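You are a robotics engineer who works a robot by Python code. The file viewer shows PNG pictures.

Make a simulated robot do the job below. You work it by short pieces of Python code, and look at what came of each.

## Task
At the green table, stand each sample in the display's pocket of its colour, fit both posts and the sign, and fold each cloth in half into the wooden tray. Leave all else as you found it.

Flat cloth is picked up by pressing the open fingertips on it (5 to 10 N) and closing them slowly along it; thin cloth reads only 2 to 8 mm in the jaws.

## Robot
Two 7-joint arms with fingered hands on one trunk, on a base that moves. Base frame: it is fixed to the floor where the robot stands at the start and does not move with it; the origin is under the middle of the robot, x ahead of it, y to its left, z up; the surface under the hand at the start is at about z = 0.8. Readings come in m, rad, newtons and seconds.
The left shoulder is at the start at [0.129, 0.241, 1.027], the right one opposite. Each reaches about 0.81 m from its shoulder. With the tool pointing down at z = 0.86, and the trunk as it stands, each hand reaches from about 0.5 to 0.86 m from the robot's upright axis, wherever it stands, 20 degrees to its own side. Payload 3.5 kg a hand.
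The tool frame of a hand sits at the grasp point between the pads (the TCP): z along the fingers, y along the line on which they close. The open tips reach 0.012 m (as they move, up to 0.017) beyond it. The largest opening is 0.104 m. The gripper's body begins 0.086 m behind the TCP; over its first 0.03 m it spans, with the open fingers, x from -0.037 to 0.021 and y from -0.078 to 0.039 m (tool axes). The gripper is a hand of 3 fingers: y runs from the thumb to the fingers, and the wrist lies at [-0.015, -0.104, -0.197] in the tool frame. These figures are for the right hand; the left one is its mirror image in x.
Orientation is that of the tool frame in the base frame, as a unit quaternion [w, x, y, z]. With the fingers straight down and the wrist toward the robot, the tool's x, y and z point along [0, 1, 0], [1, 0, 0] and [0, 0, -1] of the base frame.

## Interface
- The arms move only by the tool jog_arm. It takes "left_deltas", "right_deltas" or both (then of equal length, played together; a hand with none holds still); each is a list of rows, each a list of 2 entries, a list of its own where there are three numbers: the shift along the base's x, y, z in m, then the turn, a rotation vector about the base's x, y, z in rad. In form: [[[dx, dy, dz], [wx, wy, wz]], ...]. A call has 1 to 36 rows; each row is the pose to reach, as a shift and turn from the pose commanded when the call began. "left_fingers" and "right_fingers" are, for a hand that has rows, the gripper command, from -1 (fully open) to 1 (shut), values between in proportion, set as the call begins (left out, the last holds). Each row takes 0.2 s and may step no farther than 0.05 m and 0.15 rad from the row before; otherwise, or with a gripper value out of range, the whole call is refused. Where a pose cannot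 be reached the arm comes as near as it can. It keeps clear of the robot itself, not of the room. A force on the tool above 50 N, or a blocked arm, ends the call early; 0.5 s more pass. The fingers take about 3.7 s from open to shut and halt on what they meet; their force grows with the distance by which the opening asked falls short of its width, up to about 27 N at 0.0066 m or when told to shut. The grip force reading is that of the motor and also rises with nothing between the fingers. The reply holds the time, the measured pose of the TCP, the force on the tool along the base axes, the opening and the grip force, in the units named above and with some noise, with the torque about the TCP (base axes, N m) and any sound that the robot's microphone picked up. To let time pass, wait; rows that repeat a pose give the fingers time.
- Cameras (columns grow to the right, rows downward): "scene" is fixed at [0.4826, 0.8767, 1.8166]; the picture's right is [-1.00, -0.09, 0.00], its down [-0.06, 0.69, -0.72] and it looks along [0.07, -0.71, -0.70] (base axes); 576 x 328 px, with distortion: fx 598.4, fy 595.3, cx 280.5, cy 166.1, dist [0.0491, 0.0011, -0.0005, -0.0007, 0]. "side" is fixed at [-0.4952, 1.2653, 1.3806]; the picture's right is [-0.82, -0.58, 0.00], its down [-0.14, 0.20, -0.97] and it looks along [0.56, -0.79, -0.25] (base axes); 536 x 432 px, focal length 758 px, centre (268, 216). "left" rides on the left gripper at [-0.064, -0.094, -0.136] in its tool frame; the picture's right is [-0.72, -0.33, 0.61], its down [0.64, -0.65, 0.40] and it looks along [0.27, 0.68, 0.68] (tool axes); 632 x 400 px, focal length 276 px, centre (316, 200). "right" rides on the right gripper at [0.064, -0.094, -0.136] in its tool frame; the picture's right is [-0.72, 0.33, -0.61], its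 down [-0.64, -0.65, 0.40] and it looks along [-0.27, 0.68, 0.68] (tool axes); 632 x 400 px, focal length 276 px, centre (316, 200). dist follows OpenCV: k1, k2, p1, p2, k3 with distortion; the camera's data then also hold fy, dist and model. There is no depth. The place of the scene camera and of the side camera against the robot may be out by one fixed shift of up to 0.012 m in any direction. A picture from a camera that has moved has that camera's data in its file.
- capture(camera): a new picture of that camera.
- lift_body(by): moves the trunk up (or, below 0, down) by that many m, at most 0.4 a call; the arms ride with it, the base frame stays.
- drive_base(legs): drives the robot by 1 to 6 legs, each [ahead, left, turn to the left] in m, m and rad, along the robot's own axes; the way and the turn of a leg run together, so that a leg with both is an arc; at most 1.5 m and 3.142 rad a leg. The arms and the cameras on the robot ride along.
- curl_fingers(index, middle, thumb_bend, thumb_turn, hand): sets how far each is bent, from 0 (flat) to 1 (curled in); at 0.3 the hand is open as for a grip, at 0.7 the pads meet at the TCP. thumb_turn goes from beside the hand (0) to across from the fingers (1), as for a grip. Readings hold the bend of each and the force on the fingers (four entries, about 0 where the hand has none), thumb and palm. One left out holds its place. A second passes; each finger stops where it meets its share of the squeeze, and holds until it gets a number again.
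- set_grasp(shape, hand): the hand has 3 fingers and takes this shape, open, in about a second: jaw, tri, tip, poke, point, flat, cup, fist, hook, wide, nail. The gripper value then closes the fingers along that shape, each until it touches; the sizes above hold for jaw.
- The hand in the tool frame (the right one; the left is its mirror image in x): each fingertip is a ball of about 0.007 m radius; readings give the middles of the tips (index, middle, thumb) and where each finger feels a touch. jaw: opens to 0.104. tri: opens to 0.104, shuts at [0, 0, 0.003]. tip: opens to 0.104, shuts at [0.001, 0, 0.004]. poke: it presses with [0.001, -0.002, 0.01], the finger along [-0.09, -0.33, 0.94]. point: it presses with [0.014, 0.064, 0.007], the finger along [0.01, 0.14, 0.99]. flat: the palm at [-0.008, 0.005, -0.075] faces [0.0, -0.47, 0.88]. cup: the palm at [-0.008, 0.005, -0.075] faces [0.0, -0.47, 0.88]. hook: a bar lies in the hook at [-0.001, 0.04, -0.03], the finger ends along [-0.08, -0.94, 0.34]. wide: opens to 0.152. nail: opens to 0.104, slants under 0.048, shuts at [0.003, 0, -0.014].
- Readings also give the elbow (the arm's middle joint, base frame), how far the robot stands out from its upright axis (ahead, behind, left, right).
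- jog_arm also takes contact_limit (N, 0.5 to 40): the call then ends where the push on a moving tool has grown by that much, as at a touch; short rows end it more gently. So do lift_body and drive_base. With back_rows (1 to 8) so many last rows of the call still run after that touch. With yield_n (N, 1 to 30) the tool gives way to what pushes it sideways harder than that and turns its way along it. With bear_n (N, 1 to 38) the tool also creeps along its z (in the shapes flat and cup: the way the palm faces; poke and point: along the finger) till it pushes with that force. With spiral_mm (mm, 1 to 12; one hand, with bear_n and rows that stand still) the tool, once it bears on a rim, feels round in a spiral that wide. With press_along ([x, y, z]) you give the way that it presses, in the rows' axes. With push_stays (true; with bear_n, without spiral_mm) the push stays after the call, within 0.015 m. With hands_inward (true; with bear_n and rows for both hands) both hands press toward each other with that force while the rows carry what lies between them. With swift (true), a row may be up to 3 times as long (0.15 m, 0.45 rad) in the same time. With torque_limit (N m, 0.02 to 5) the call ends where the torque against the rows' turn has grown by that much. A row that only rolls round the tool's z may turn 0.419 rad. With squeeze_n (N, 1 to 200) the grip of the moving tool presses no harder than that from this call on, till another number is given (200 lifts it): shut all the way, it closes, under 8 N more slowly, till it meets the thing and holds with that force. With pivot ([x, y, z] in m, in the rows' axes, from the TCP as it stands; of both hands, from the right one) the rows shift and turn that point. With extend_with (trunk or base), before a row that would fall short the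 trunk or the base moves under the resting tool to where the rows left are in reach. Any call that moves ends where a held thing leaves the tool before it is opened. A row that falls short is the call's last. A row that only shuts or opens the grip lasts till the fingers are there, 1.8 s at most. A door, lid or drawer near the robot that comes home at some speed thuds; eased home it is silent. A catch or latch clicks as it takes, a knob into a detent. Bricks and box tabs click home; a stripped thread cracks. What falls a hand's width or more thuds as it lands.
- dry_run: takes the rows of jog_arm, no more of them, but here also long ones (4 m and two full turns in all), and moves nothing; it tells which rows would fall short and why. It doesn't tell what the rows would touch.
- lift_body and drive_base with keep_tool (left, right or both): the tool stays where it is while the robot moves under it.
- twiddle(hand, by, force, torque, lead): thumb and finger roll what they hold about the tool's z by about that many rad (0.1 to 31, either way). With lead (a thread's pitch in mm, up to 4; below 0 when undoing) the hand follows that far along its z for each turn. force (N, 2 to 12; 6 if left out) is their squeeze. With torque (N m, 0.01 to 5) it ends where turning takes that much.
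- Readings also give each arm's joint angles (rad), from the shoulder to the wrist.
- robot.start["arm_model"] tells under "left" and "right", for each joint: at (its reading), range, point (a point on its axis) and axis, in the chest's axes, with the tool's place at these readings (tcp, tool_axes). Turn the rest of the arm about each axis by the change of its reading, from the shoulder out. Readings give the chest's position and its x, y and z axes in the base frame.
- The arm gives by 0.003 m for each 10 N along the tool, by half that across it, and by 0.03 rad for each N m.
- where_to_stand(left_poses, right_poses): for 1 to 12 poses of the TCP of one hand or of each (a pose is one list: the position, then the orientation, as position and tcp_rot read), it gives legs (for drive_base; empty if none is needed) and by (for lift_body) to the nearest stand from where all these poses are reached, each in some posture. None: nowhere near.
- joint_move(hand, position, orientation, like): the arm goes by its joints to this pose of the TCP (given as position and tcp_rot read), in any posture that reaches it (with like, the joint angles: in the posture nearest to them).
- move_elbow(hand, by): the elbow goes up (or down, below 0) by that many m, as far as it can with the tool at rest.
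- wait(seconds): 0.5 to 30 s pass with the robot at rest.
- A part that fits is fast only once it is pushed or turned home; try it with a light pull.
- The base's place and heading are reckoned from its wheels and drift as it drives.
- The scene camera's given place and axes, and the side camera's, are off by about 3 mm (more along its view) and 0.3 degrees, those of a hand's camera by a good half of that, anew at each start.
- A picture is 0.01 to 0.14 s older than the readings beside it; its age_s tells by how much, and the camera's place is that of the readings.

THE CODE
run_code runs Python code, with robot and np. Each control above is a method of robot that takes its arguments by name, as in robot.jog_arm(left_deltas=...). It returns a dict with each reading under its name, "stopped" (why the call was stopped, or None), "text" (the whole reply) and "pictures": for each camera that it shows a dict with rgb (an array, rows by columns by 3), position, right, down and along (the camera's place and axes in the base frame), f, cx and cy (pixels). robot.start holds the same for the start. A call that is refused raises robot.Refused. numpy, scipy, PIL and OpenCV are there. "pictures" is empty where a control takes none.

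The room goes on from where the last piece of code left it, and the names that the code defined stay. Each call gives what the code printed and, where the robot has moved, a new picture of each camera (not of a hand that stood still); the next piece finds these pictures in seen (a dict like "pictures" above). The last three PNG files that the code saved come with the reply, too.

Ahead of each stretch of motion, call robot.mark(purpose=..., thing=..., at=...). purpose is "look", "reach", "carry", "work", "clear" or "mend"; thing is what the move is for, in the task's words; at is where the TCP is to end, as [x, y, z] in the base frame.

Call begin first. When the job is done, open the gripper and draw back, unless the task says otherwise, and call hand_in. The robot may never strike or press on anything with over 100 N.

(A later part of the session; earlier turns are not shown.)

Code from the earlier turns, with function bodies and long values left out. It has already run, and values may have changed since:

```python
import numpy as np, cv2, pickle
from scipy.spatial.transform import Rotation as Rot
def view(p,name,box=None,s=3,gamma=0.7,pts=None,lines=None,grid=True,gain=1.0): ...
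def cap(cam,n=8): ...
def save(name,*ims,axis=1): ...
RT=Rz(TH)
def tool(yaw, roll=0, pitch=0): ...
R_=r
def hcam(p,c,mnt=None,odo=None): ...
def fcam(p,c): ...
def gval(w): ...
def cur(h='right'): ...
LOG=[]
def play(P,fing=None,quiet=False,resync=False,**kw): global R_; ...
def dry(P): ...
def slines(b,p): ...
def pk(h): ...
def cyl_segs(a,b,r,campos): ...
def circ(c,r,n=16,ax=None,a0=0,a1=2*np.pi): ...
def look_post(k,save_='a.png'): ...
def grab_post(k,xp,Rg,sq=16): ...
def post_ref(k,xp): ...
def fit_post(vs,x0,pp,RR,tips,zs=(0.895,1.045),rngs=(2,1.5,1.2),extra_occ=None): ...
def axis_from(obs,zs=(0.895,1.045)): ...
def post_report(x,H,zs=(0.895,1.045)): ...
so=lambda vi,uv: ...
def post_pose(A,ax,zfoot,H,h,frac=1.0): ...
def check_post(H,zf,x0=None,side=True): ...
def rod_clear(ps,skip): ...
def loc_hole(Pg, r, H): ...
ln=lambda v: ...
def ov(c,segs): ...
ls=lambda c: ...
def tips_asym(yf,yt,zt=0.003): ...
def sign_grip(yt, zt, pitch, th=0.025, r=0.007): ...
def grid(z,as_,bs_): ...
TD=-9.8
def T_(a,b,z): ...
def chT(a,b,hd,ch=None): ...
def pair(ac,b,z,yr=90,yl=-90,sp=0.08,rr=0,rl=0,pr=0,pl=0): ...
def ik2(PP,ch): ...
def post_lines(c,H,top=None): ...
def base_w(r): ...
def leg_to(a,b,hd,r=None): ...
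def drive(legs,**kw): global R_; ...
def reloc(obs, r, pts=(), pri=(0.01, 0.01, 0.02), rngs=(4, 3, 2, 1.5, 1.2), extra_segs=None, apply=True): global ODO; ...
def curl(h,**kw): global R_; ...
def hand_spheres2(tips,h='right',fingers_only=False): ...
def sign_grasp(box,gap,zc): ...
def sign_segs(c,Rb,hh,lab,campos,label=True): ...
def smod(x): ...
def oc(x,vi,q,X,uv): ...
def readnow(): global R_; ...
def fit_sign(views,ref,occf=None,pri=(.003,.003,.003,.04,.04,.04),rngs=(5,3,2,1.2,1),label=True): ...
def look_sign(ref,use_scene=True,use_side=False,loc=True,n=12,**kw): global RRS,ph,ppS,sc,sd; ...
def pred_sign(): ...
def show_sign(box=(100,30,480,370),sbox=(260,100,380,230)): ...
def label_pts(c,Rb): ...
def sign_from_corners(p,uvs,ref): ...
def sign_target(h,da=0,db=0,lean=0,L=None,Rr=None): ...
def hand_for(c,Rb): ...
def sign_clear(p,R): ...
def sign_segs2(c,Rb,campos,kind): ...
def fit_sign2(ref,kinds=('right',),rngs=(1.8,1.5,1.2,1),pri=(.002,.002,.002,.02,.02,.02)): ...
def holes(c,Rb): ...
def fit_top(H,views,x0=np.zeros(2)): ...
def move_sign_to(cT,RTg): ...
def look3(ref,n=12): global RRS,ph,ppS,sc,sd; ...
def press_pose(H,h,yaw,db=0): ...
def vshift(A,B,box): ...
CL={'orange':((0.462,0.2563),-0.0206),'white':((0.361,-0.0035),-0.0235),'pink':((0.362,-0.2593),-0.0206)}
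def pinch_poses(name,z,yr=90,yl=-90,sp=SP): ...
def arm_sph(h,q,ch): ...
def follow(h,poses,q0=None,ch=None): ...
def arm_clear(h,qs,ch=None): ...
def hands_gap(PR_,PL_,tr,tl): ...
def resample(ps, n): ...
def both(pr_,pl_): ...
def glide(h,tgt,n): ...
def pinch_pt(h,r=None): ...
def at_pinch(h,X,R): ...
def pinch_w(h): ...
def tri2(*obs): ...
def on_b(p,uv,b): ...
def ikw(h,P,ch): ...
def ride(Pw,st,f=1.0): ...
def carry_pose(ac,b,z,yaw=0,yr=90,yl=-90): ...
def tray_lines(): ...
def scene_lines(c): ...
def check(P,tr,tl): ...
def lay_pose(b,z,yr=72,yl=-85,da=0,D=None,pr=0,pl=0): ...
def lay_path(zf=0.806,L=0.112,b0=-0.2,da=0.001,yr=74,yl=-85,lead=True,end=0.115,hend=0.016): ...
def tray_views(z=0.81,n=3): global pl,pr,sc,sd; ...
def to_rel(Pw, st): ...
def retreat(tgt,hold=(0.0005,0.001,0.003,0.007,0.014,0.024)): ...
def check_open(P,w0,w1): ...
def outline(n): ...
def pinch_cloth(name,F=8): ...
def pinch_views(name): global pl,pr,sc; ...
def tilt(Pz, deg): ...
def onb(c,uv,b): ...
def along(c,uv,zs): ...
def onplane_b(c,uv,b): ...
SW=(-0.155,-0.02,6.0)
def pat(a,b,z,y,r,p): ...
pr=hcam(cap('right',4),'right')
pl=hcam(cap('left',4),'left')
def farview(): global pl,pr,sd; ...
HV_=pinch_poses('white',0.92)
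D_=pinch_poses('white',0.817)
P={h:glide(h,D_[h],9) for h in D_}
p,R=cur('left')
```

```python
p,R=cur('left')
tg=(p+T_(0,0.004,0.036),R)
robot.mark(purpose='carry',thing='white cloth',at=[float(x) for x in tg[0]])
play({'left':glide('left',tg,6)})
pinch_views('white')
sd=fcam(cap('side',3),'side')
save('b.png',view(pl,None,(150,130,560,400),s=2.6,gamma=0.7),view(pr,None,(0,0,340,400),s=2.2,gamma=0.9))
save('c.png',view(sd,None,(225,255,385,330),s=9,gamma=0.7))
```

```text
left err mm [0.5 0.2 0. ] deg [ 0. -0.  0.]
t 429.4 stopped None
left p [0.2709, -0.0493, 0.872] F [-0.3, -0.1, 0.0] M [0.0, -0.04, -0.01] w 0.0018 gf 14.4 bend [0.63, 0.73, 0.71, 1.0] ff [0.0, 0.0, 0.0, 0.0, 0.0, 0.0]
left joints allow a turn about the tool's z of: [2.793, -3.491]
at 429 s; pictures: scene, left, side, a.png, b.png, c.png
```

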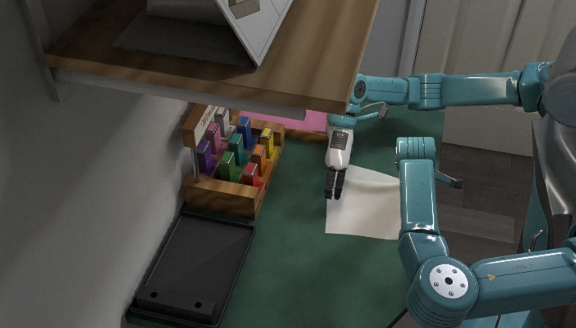

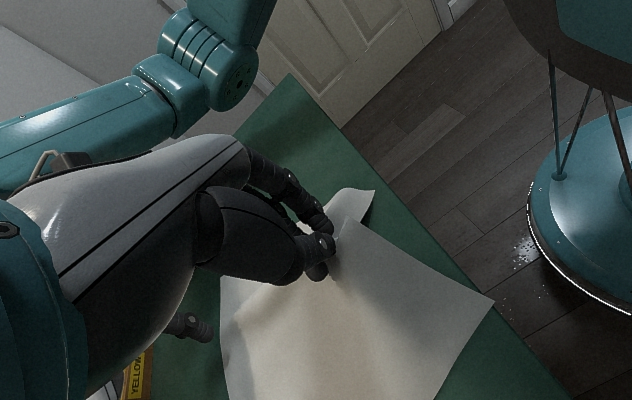

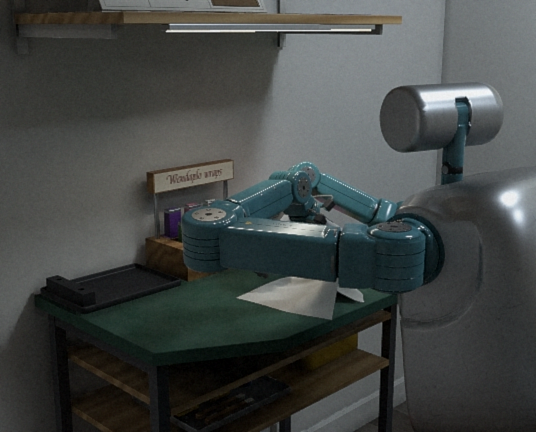

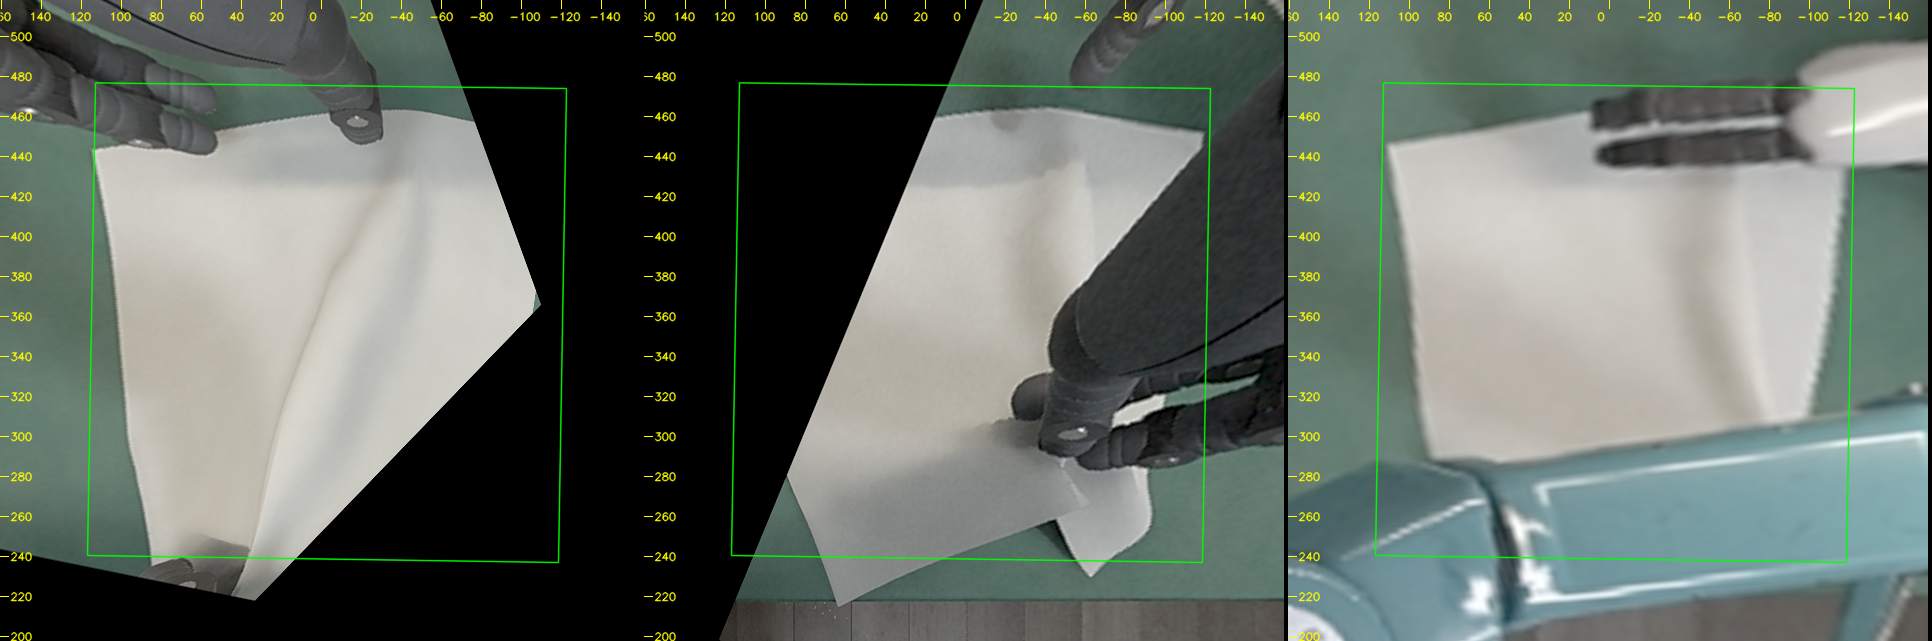

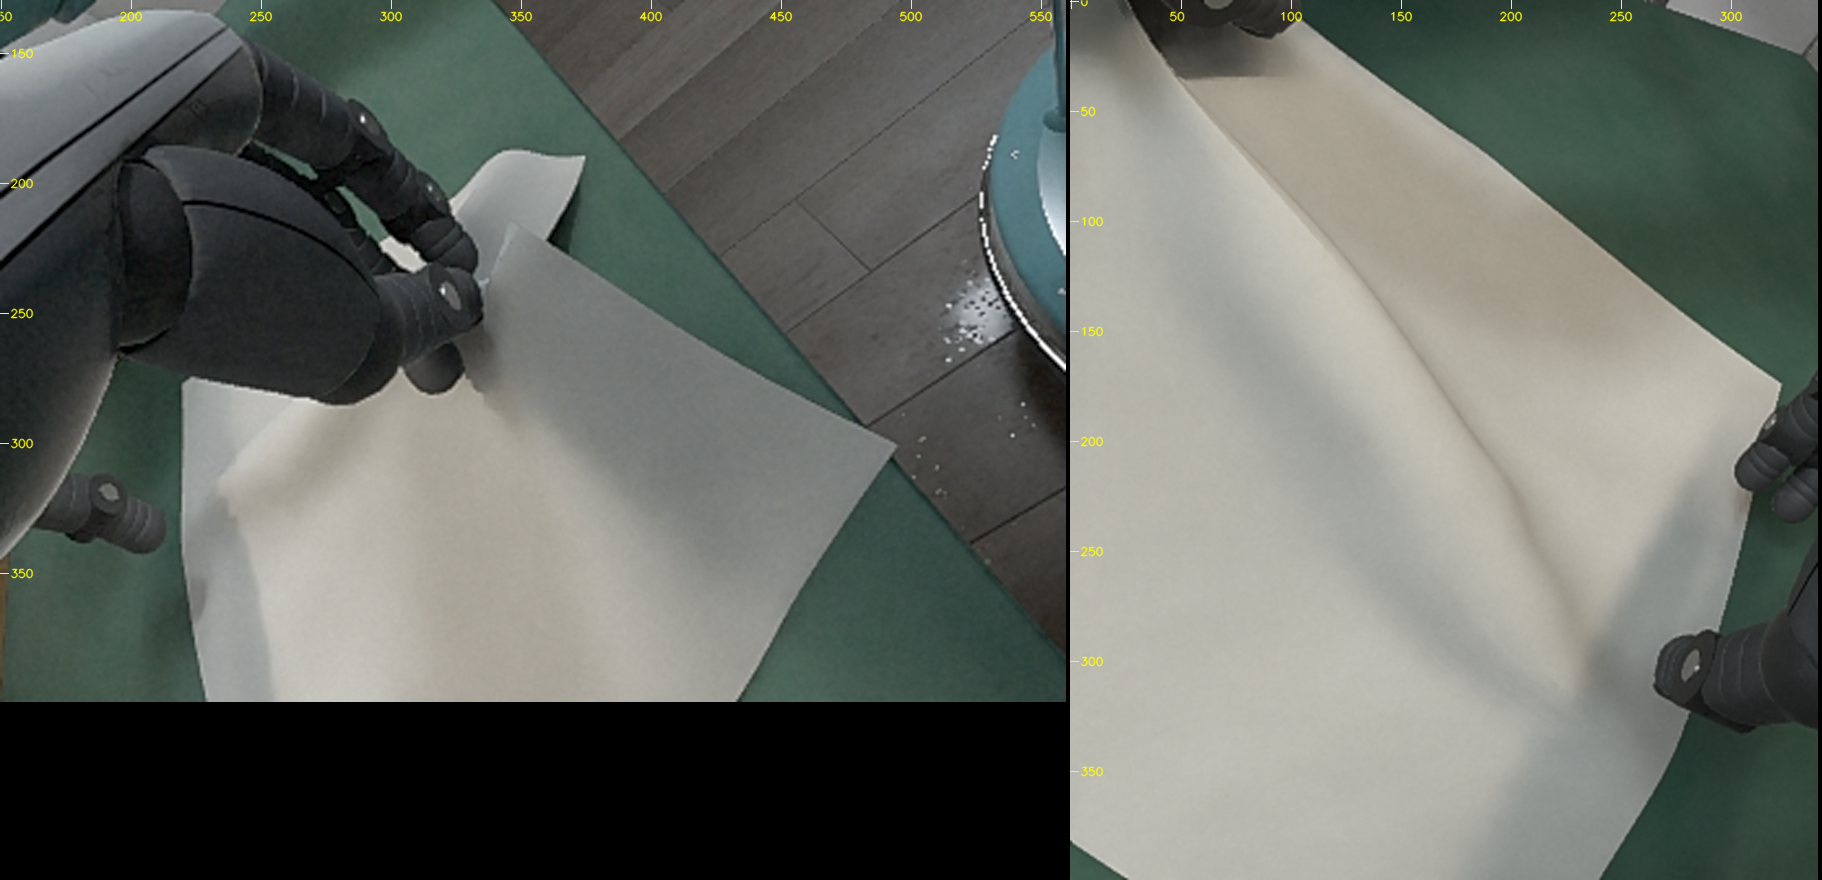

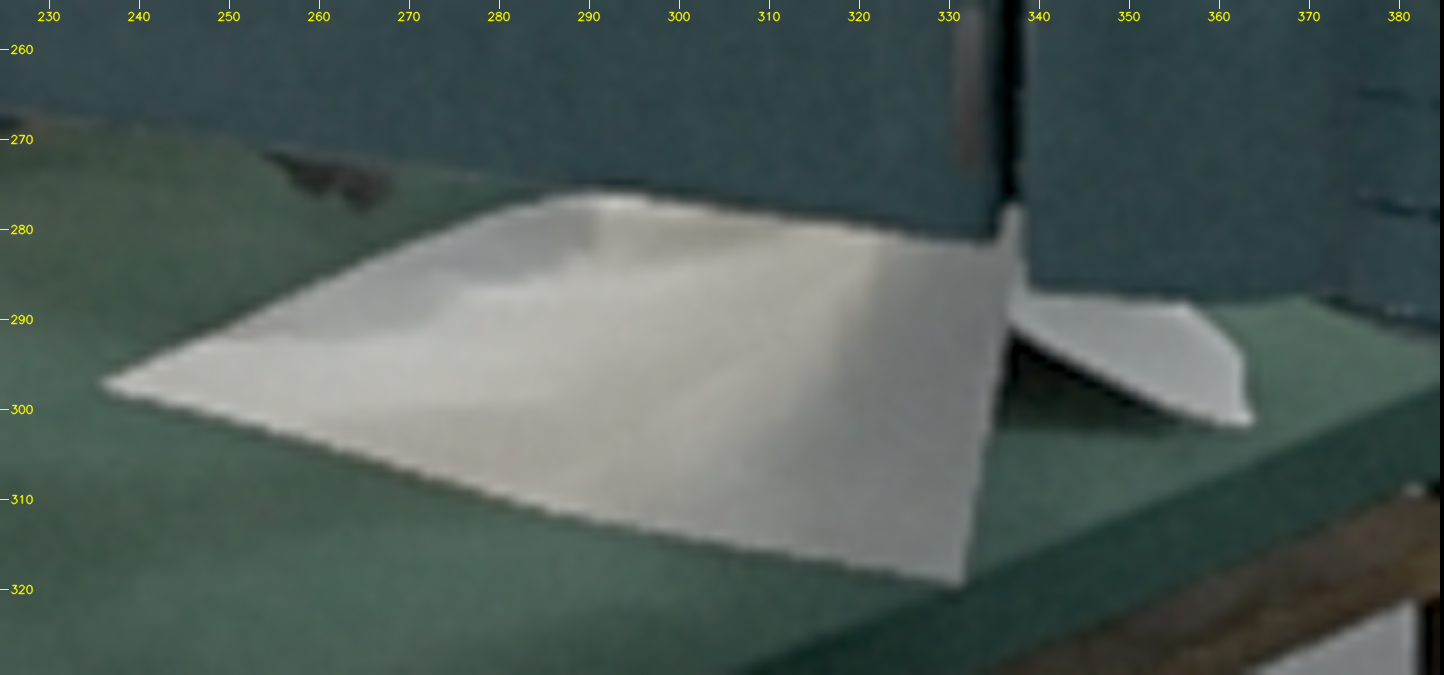

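```python
pl=hcam(cap('left',5),'left'); sd=fcam(cap('side',5),'side'); pr=hcam(cap('right',5),'right')
save('a.png',view(pl,None,(310,175,400,265),s=10,gamma=0.6),view(sd,None,(325,270,370,310),s=22,gamma=0.6))
Xp,e=tri2((pl,(494.5,301)),(sd,(331.7,319.7))); print('+b corner',(Xp@RT).round(4),e)
Xm,e=tri2((pl,(374.5,189.5)),(sd,(364,301.7))); print('-b corner',(Xm@RT).round(4),e)
def match(uv,seg):
    best=None
    for t in np.linspace(-0.2,1.6,181):
        q=np.array(seg[0])+t*(np.array(seg[1])-np.array(seg[0])); X,e=tri2((pl,uv),(sd,q)); r=np.abs(np.array(e)).sum()
        if best is None or r<best[0]: best=(r,t,X)
    return best
for uv in[(370,203),(365,215),(361,224)]:
    r,t,X=match(uv,[(364,301.7),(337,291)]); print(uv,round(r,2),round(t,2),(X@RT).round(4),np.linalg.norm(X-Xm).round(4))
for uv in[(430,268),(380,237),(346,215.5)]:
    r,t,X=match(uv,[(331.7,319.7),(338,277)]); print(uv,round(r,2),round(t,2),(X@RT).round(4),np.linalg.norm(X-Xp).round(4))
print(((cur('left')[0]+np.array(R_['left_fingertips'])@cur('left')[1].T)@RT).round(4))
```

```text
+b corner [0.214  0.0628 0.8028] [array([ 0.2, -2.2]), array([-0.6,  0.1])]
-b corner [ 0.2293 -0.063   0.8032] [array([-0.1, -0.8]), array([-0.3,  0.2])]
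(370, 203) 0.2 0.32 [ 0.239  -0.0461  0.8133] 0.0219
(365, 215) 0.0 0.56 [ 0.2475 -0.0347  0.8199] 0.0376
(361, 224) 0.0 0.72 [ 0.2536 -0.0274  0.8241] 0.0479
(430, 268) 0.0 0.38 [0.2311 0.0338 0.8253] 0.0405
(380, 237) 0.2 0.85 [0.2393 0.0156 0.8622] 0.08
(346, 215.5) 0.1 1.15 [0.2437 0.0053 0.8865] 0.1058
[[ 0.2658 -0.0116  0.8686]
 [ 0.2819  0.011   0.8705]
 [ 0.2695  0.0019  0.8732]]
at 429 s; pictures: a.png
```

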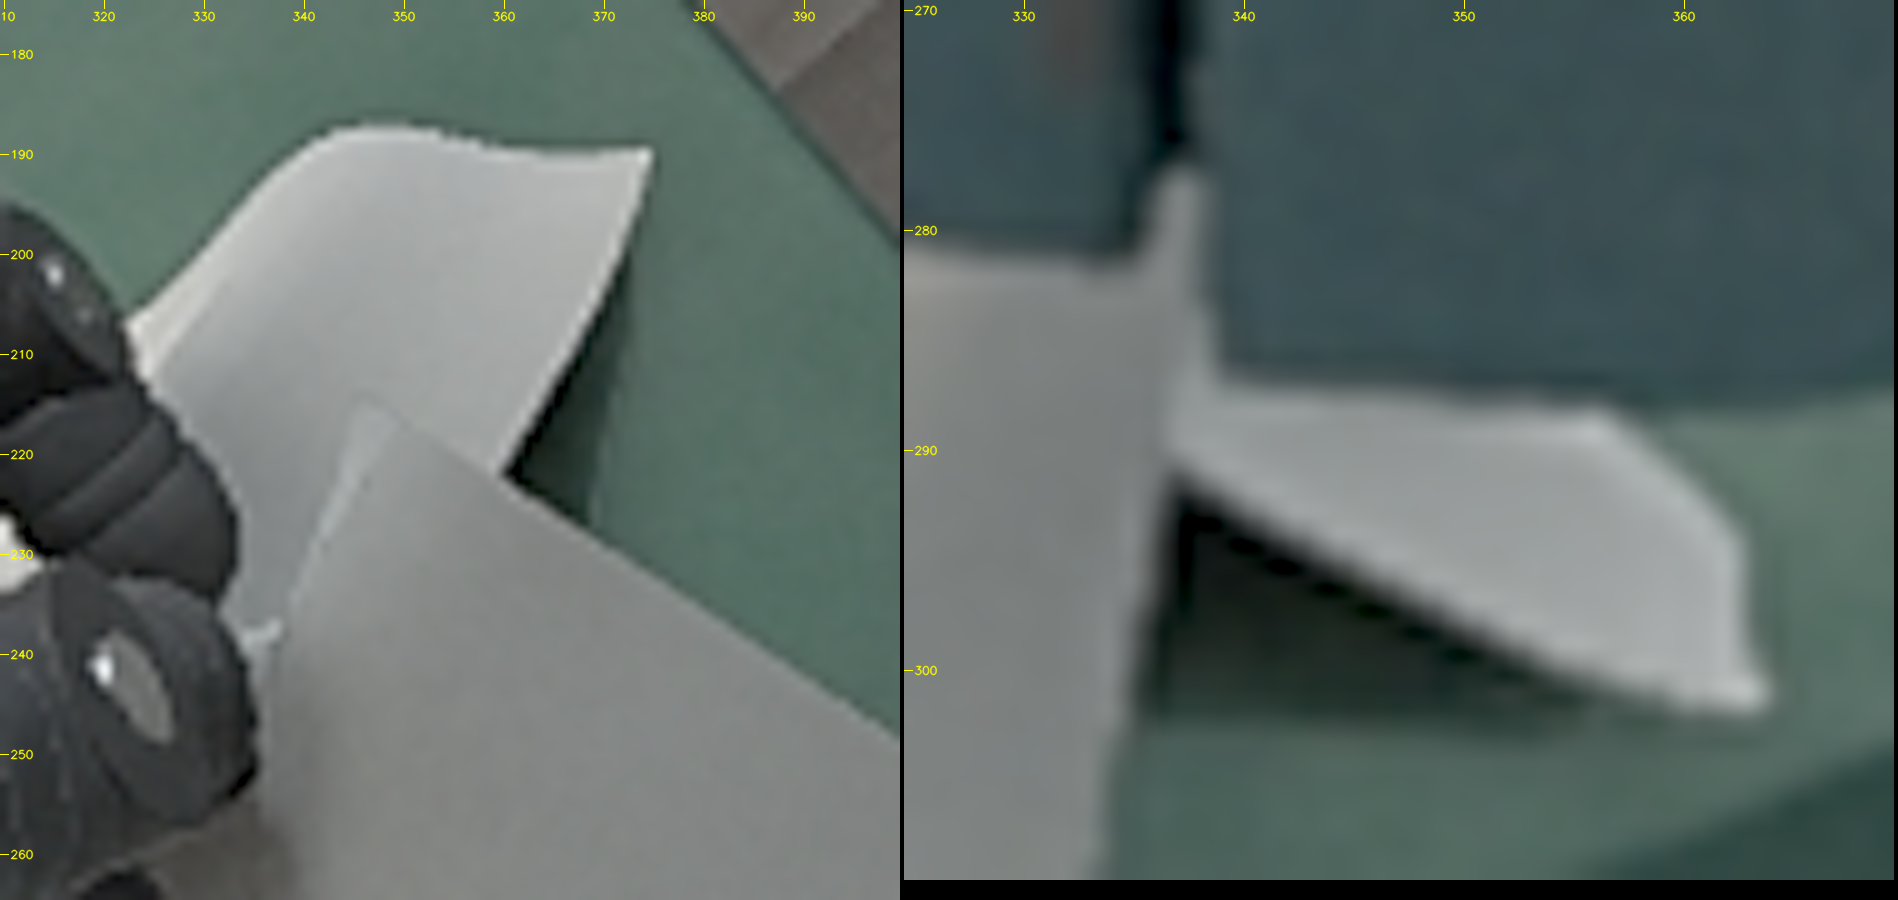

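```python
t=np.array(R_['right_fingertips']); print(t)
lev=np.degrees(np.arctan2((t[0,2]+t[1,2])/2-t[2,2],(t[0,1]+t[1,1])/2-t[2,1])); print('level pitch',lev)
R=tool(TD+96,0,min(max(lev,0)+0.4,1.5))
g=np.array([0,(t[2,1]+(t[0,1]+t[1,1])/2)/2,0])
tg=(T_(0.428,0.005,0.818)-R@g,R)
print(((tg[0]+t@R.T)@RT).round(4))
P={'right':glide('right',tg,6)}; print(dry(P), hands_gap(tg,cur('left'),t,np.array(R_['left_fingertips'])))
robot.mark(purpose='reach',thing='white cloth',at=[float(x) for x in tg[0]])
play(P,{'right':gval(0.0465)})
robot.mark(purpose='work',thing='white cloth',at=[float(x) for x in tg[0]-[0,0,0.006]])
play({'right':[cur('right')]*5},bear_n=6)
pinch_views('white')
```

```text
[[ 0.0065  0.0328  0.0041]
 [-0.0112  0.0326  0.0037]
 [ 0.0002 -0.0341  0.0032]]
level pitch 0.600382899701231
[[ 0.418   0.0377  0.8145]
 [ 0.4357  0.0393  0.8149]
 [ 0.4313 -0.0282  0.8142]]
every row is in reach 0.08779754147240847
right err mm [-0.4  0.5 -0.4] deg [0.04 0.15 0.14]
t 431.0 stopped None
right p [0.4236, -0.0765, 0.8176] F [-0.2, -0.3, 0.3] M [0.0, -0.05, 0.01] w 0.0471 gf 0.1 bend [0.52, 0.52, 0.51, 1.0] ff [0.0, 0.0, 0.1, 0.0, 0.0, 0.1]
right joints allow a turn about the tool's z of: [1.745, -1.222]
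right err mm [-0.1  0.9 -5.9] deg [-0.2   0.04  0.02]
t 432.2 stopped None
right p [0.4239, -0.0761, 0.8121] F [-0.7, -0.9, 6.9] M [-0.14, 0.03, -0.02] w 0.0474 gf 0.0 bend [0.52, 0.52, 0.51, 1.0] ff [0.0, 0.0, 0.0, 0.0, 0.1, 0.1]
right joints allow a turn about the tool's z of: [1.571, -1.222]
at 432 s; pictures: scene, right, side, a.png, b.png
```

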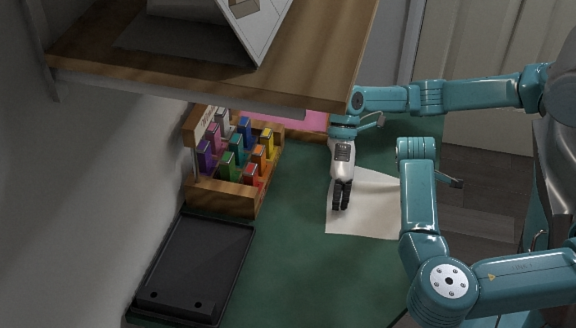

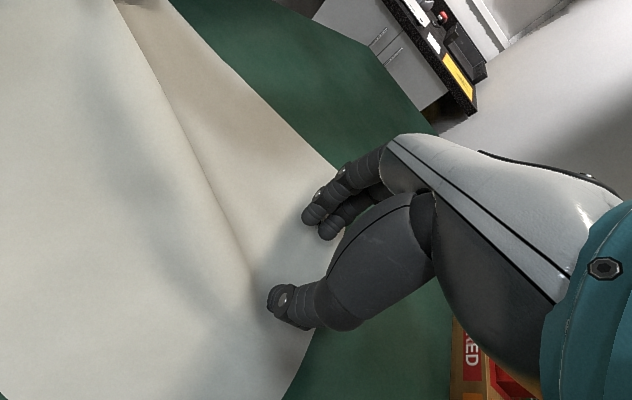

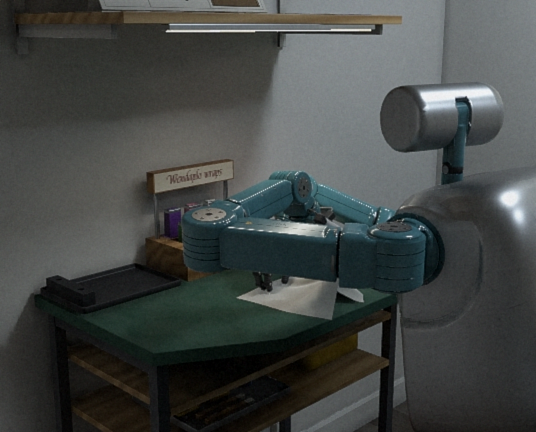

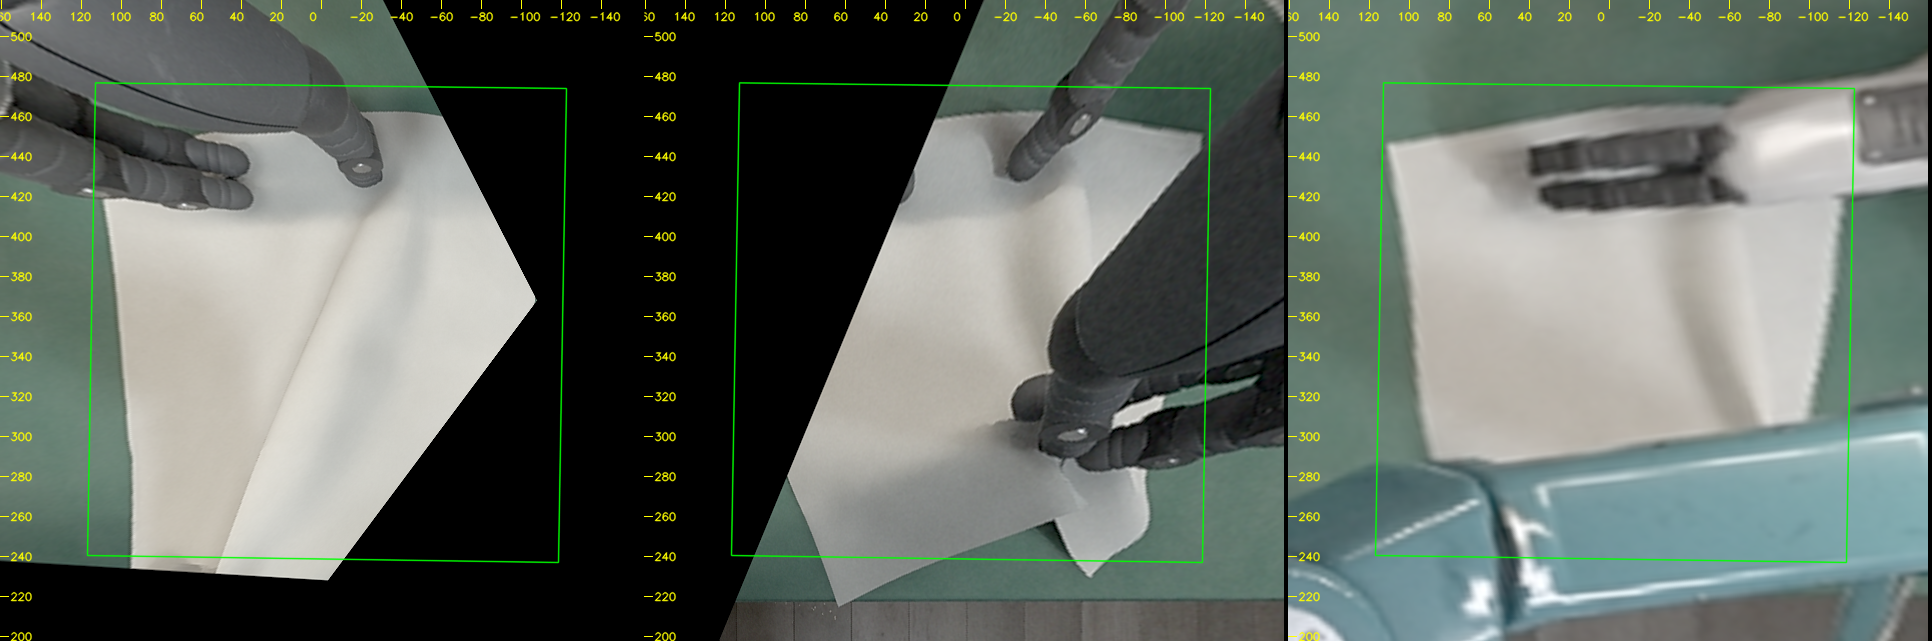

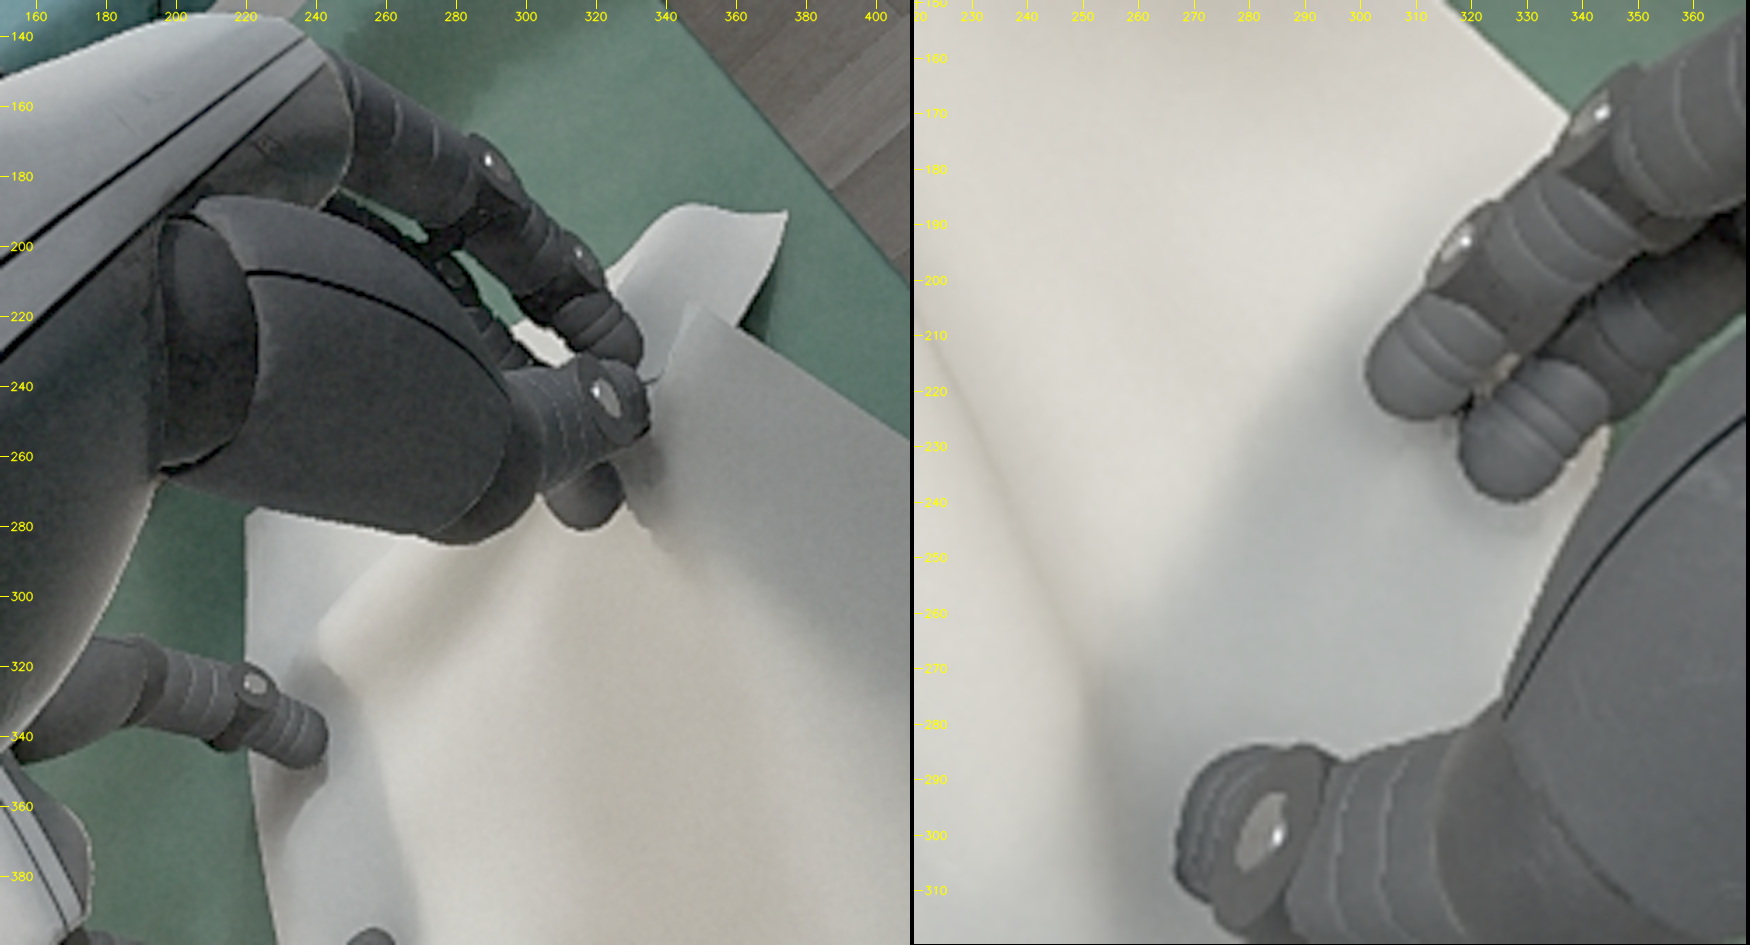

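```python
play({'right':[cur('right')]*10},{'right':1},bear_n=6,squeeze_n=15)
print(R_['right_fingertips'])
pinch_views('white')
```

```text
right err mm [-0.7 -1.3 -1. ] deg [0.12 0.11 0.12]
t 436.1 stopped stopped in row 5 (right hand): the held thing left the tool; the commanded pose is now the measured one
right p [0.4232, -0.0774, 0.8111] F [-0.1, -0.8, 0.4] M [0.02, -0.04, 0.0] w 0.0 gf 14.7 bend [0.72, 0.73, 0.65, 1.0] ff [0.0, 0.0, 0.1, 0.0, 0.0, 0.0]
right joints allow a turn about the tool's z of: [1.745, -1.222] | stopped in row 5 (right hand): the held thing left the tool; the commanded pose is now the measured one
[[0.006, -0.0049, 0.0025], [-0.0114, -0.004, 0.0006], [-0.0011, -0.0111, 0.0007]]
at 436 s; pictures: scene, right, side, a.png, b.png
```

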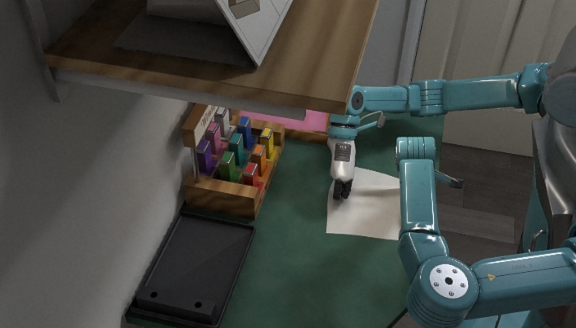

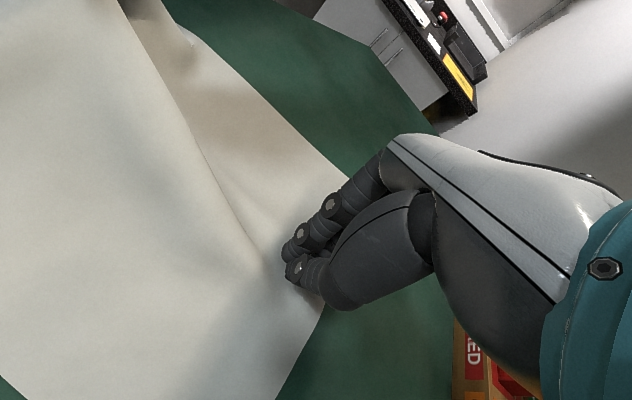

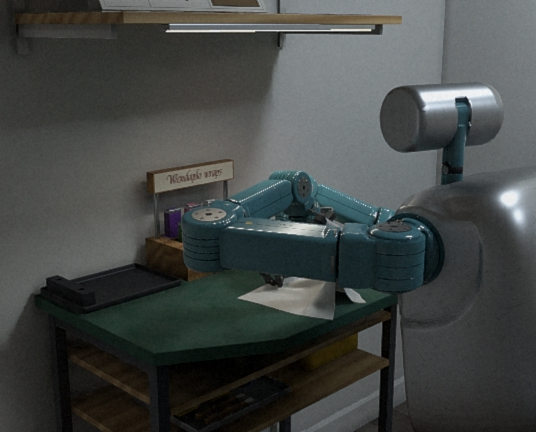

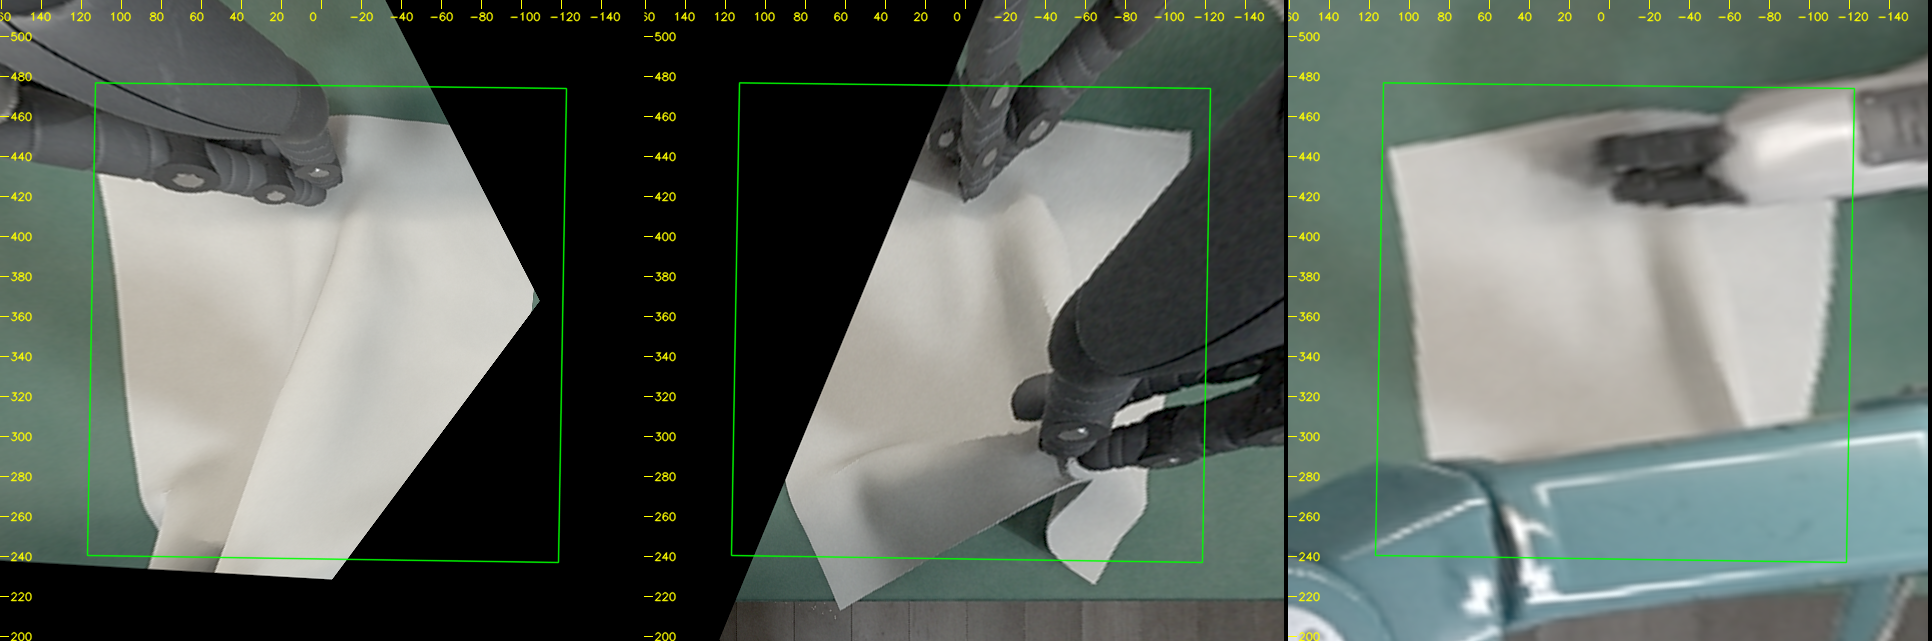

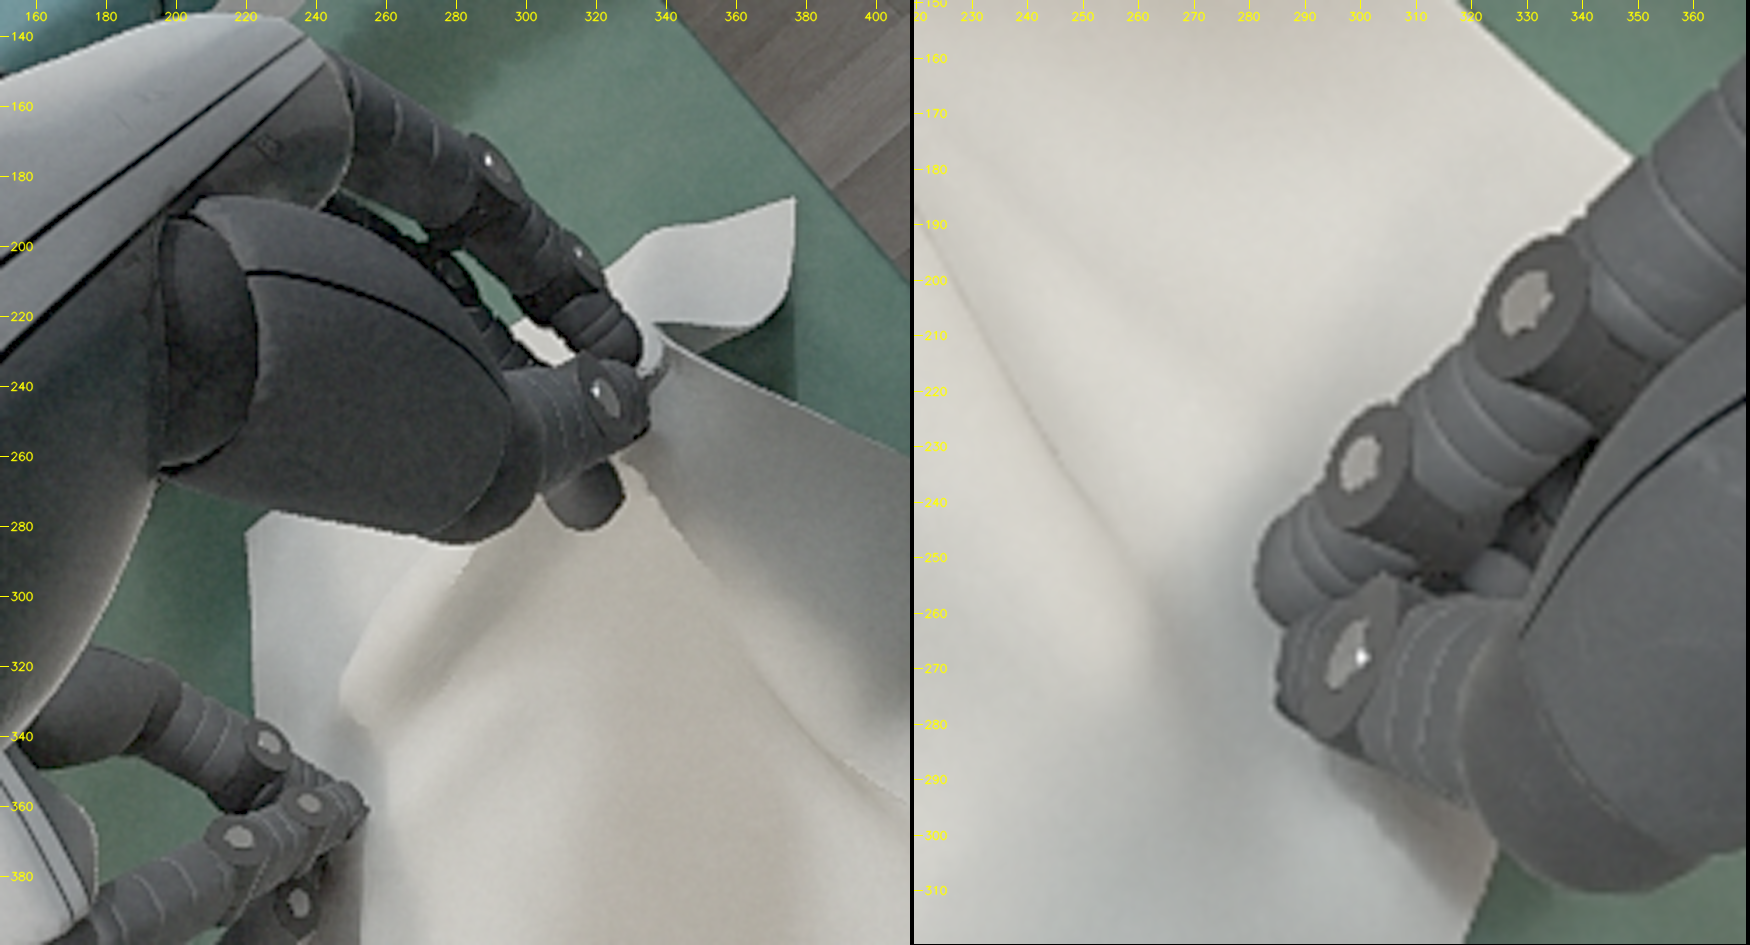

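```python
def qR(q): return Rot.from_quat([q[1],q[2],q[3],q[0]]).as_matrix()
for i in [90,91,92,94,95,96,103,104,105,119,120,121]+list(range(len(LOG)-3,len(LOG))):
    l=LOG[i]; R=qR(l['right_tcp_rot']); t=np.array(l['right_fingertips']); zz=(np.array(l['right_position'])+t@R.T)[:,2]
    print(i,round(l['t'],1),'w',l['right_grip_width'],'tilt y',round(np.degrees(np.arcsin(R[2,1])),2),'x',round(np.degrees(np.arcsin(R[2,0])),2),'F',l['right_wrist_force'],'M',l['right_moment'],'z',zz.round(4),l['right_bend'])
print(R_['left_grip_width'],R_['left_fingertips'],R_['left_bend'])
pl=hcam(cap('left',5),'left'); sd=fcam(cap('side',5),'side'); pr=hcam(cap('right',5),'right')
save('a.png',view(pl,None,(300,175,520,330),s=5,gamma=0.6),view(sd,None,(322,270,372,322),s=15,gamma=0.6))
```

```text
90 240.2 w 0.0522 tilt y -0.22 x -0.14 F [1.2, -0.4, 0.2] M [0.01, 0.15, 0.12] z [0.8131 0.8121 0.8136] [0.5, 0.49, 0.51, 1.0]
91 241.5 w 0.0522 tilt y 0.04 x -0.46 F [-0.4, 0.4, 6.3] M [0.16, -0.11, 0.03] z [0.8085 0.808  0.8088] [0.5, 0.5, 0.5, 1.0]
92 248.9 w 0.0045 tilt y 0.23 x 0.02 F [-2.0, -0.8, 6.9] M [0.14, 0.13, 0.09] z [0.8074 0.8089 0.8116] [0.7, 0.72, 0.73, 1.0]
94 252.4 w 0.0489 tilt y -0.13 x 0.1 F [0.1, -0.3, -0.1] M [0.05, 0.01, 0.02] z [0.8123 0.8123 0.8139] [0.5, 0.5, 0.51, 1.0]
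95 253.7 w 0.0519 tilt y 0.01 x -0.11 F [0.8, -1.0, 6.2] M [0.22, -0.01, 0.04] z [0.8082 0.8088 0.8095] [0.51, 0.5, 0.5, 1.0]
96 258.6 w 0.0036 tilt y -0.1 x -0.13 F [0.5, -2.5, 6.2] M [-0.06, 0.07, -0.01] z [0.8088 0.8095 0.8096] [0.71, 0.69, 0.66, 1.0]
103 279.8 w 0.0609 tilt y -0.09 x -0.24 F [0.1, 0.5, 0.0] M [-0.08, 0.01, 0.03] z [0.8132 0.8121 0.8128] [0.47, 0.47, 0.46, 1.0]
104 281.3 w 0.0609 tilt y 0.27 x -0.43 F [2.0, -1.8, 8.4] M [0.17, 0.03, 0.02] z [0.8089 0.8085 0.808 ] [0.47, 0.47, 0.46, 0.99]
105 286.9 w 0.0078 tilt y 0.35 x -0.08 F [0.4, 3.5, 8.1] M [0.25, 0.08, 0.03] z [0.8078 0.8104 0.8127] [0.7, 0.72, 0.74, 1.0]
119 333.9 w 0.0474 tilt y 0.35 x -0.21 F [-0.2, -0.5, -0.1] M [0.04, -0.01, 0.0] z [0.8135 0.8127 0.8139] [0.52, 0.52, 0.53, 1.0]
120 335.0 w 0.048 tilt y 0.23 x 0.01 F [0.0, 0.1, 7.2] M [-0.18, -0.02, -0.03] z [0.8083 0.8096 0.8089] [0.52, 0.52, 0.52, 1.0]
121 339.7 w 0.0039 tilt y 0.35 x -0.21 F [2.4, 0.9, 5.5] M [-0.05, -0.06, 0.04] z [0.8098 0.8076 0.8099] [0.71, 0.72, 0.65, 1.0]
150 431.0 w 0.0471 tilt y 1.03 x 0.15 F [-0.2, -0.3, 0.3] M [0.0, -0.05, 0.01] z [0.8148 0.8142 0.8139] [0.52, 0.52, 0.51, 1.0]
151 432.2 w 0.0474 tilt y 0.8 x 0.03 F [-0.7, -0.9, 6.9] M [-0.14, 0.03, -0.02] z [0.8091 0.8086 0.8086] [0.52, 0.52, 0.51, 1.0]
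152 436.1 w 0.0 tilt y 0.91 x 0.14 F [-0.1, -0.8, 0.4] M [0.02, -0.04, 0.0] z [0.8085 0.8104 0.8102] [0.72, 0.73, 0.65, 1.0]
0.0018 [[-0.0057, 0.0181, 0.0034], [0.0099, -0.0048, 0.0015], [-0.0023, 0.0045, -0.0012]] [0.63, 0.73, 0.71, 1.0]
at 436 s; pictures: a.png
```

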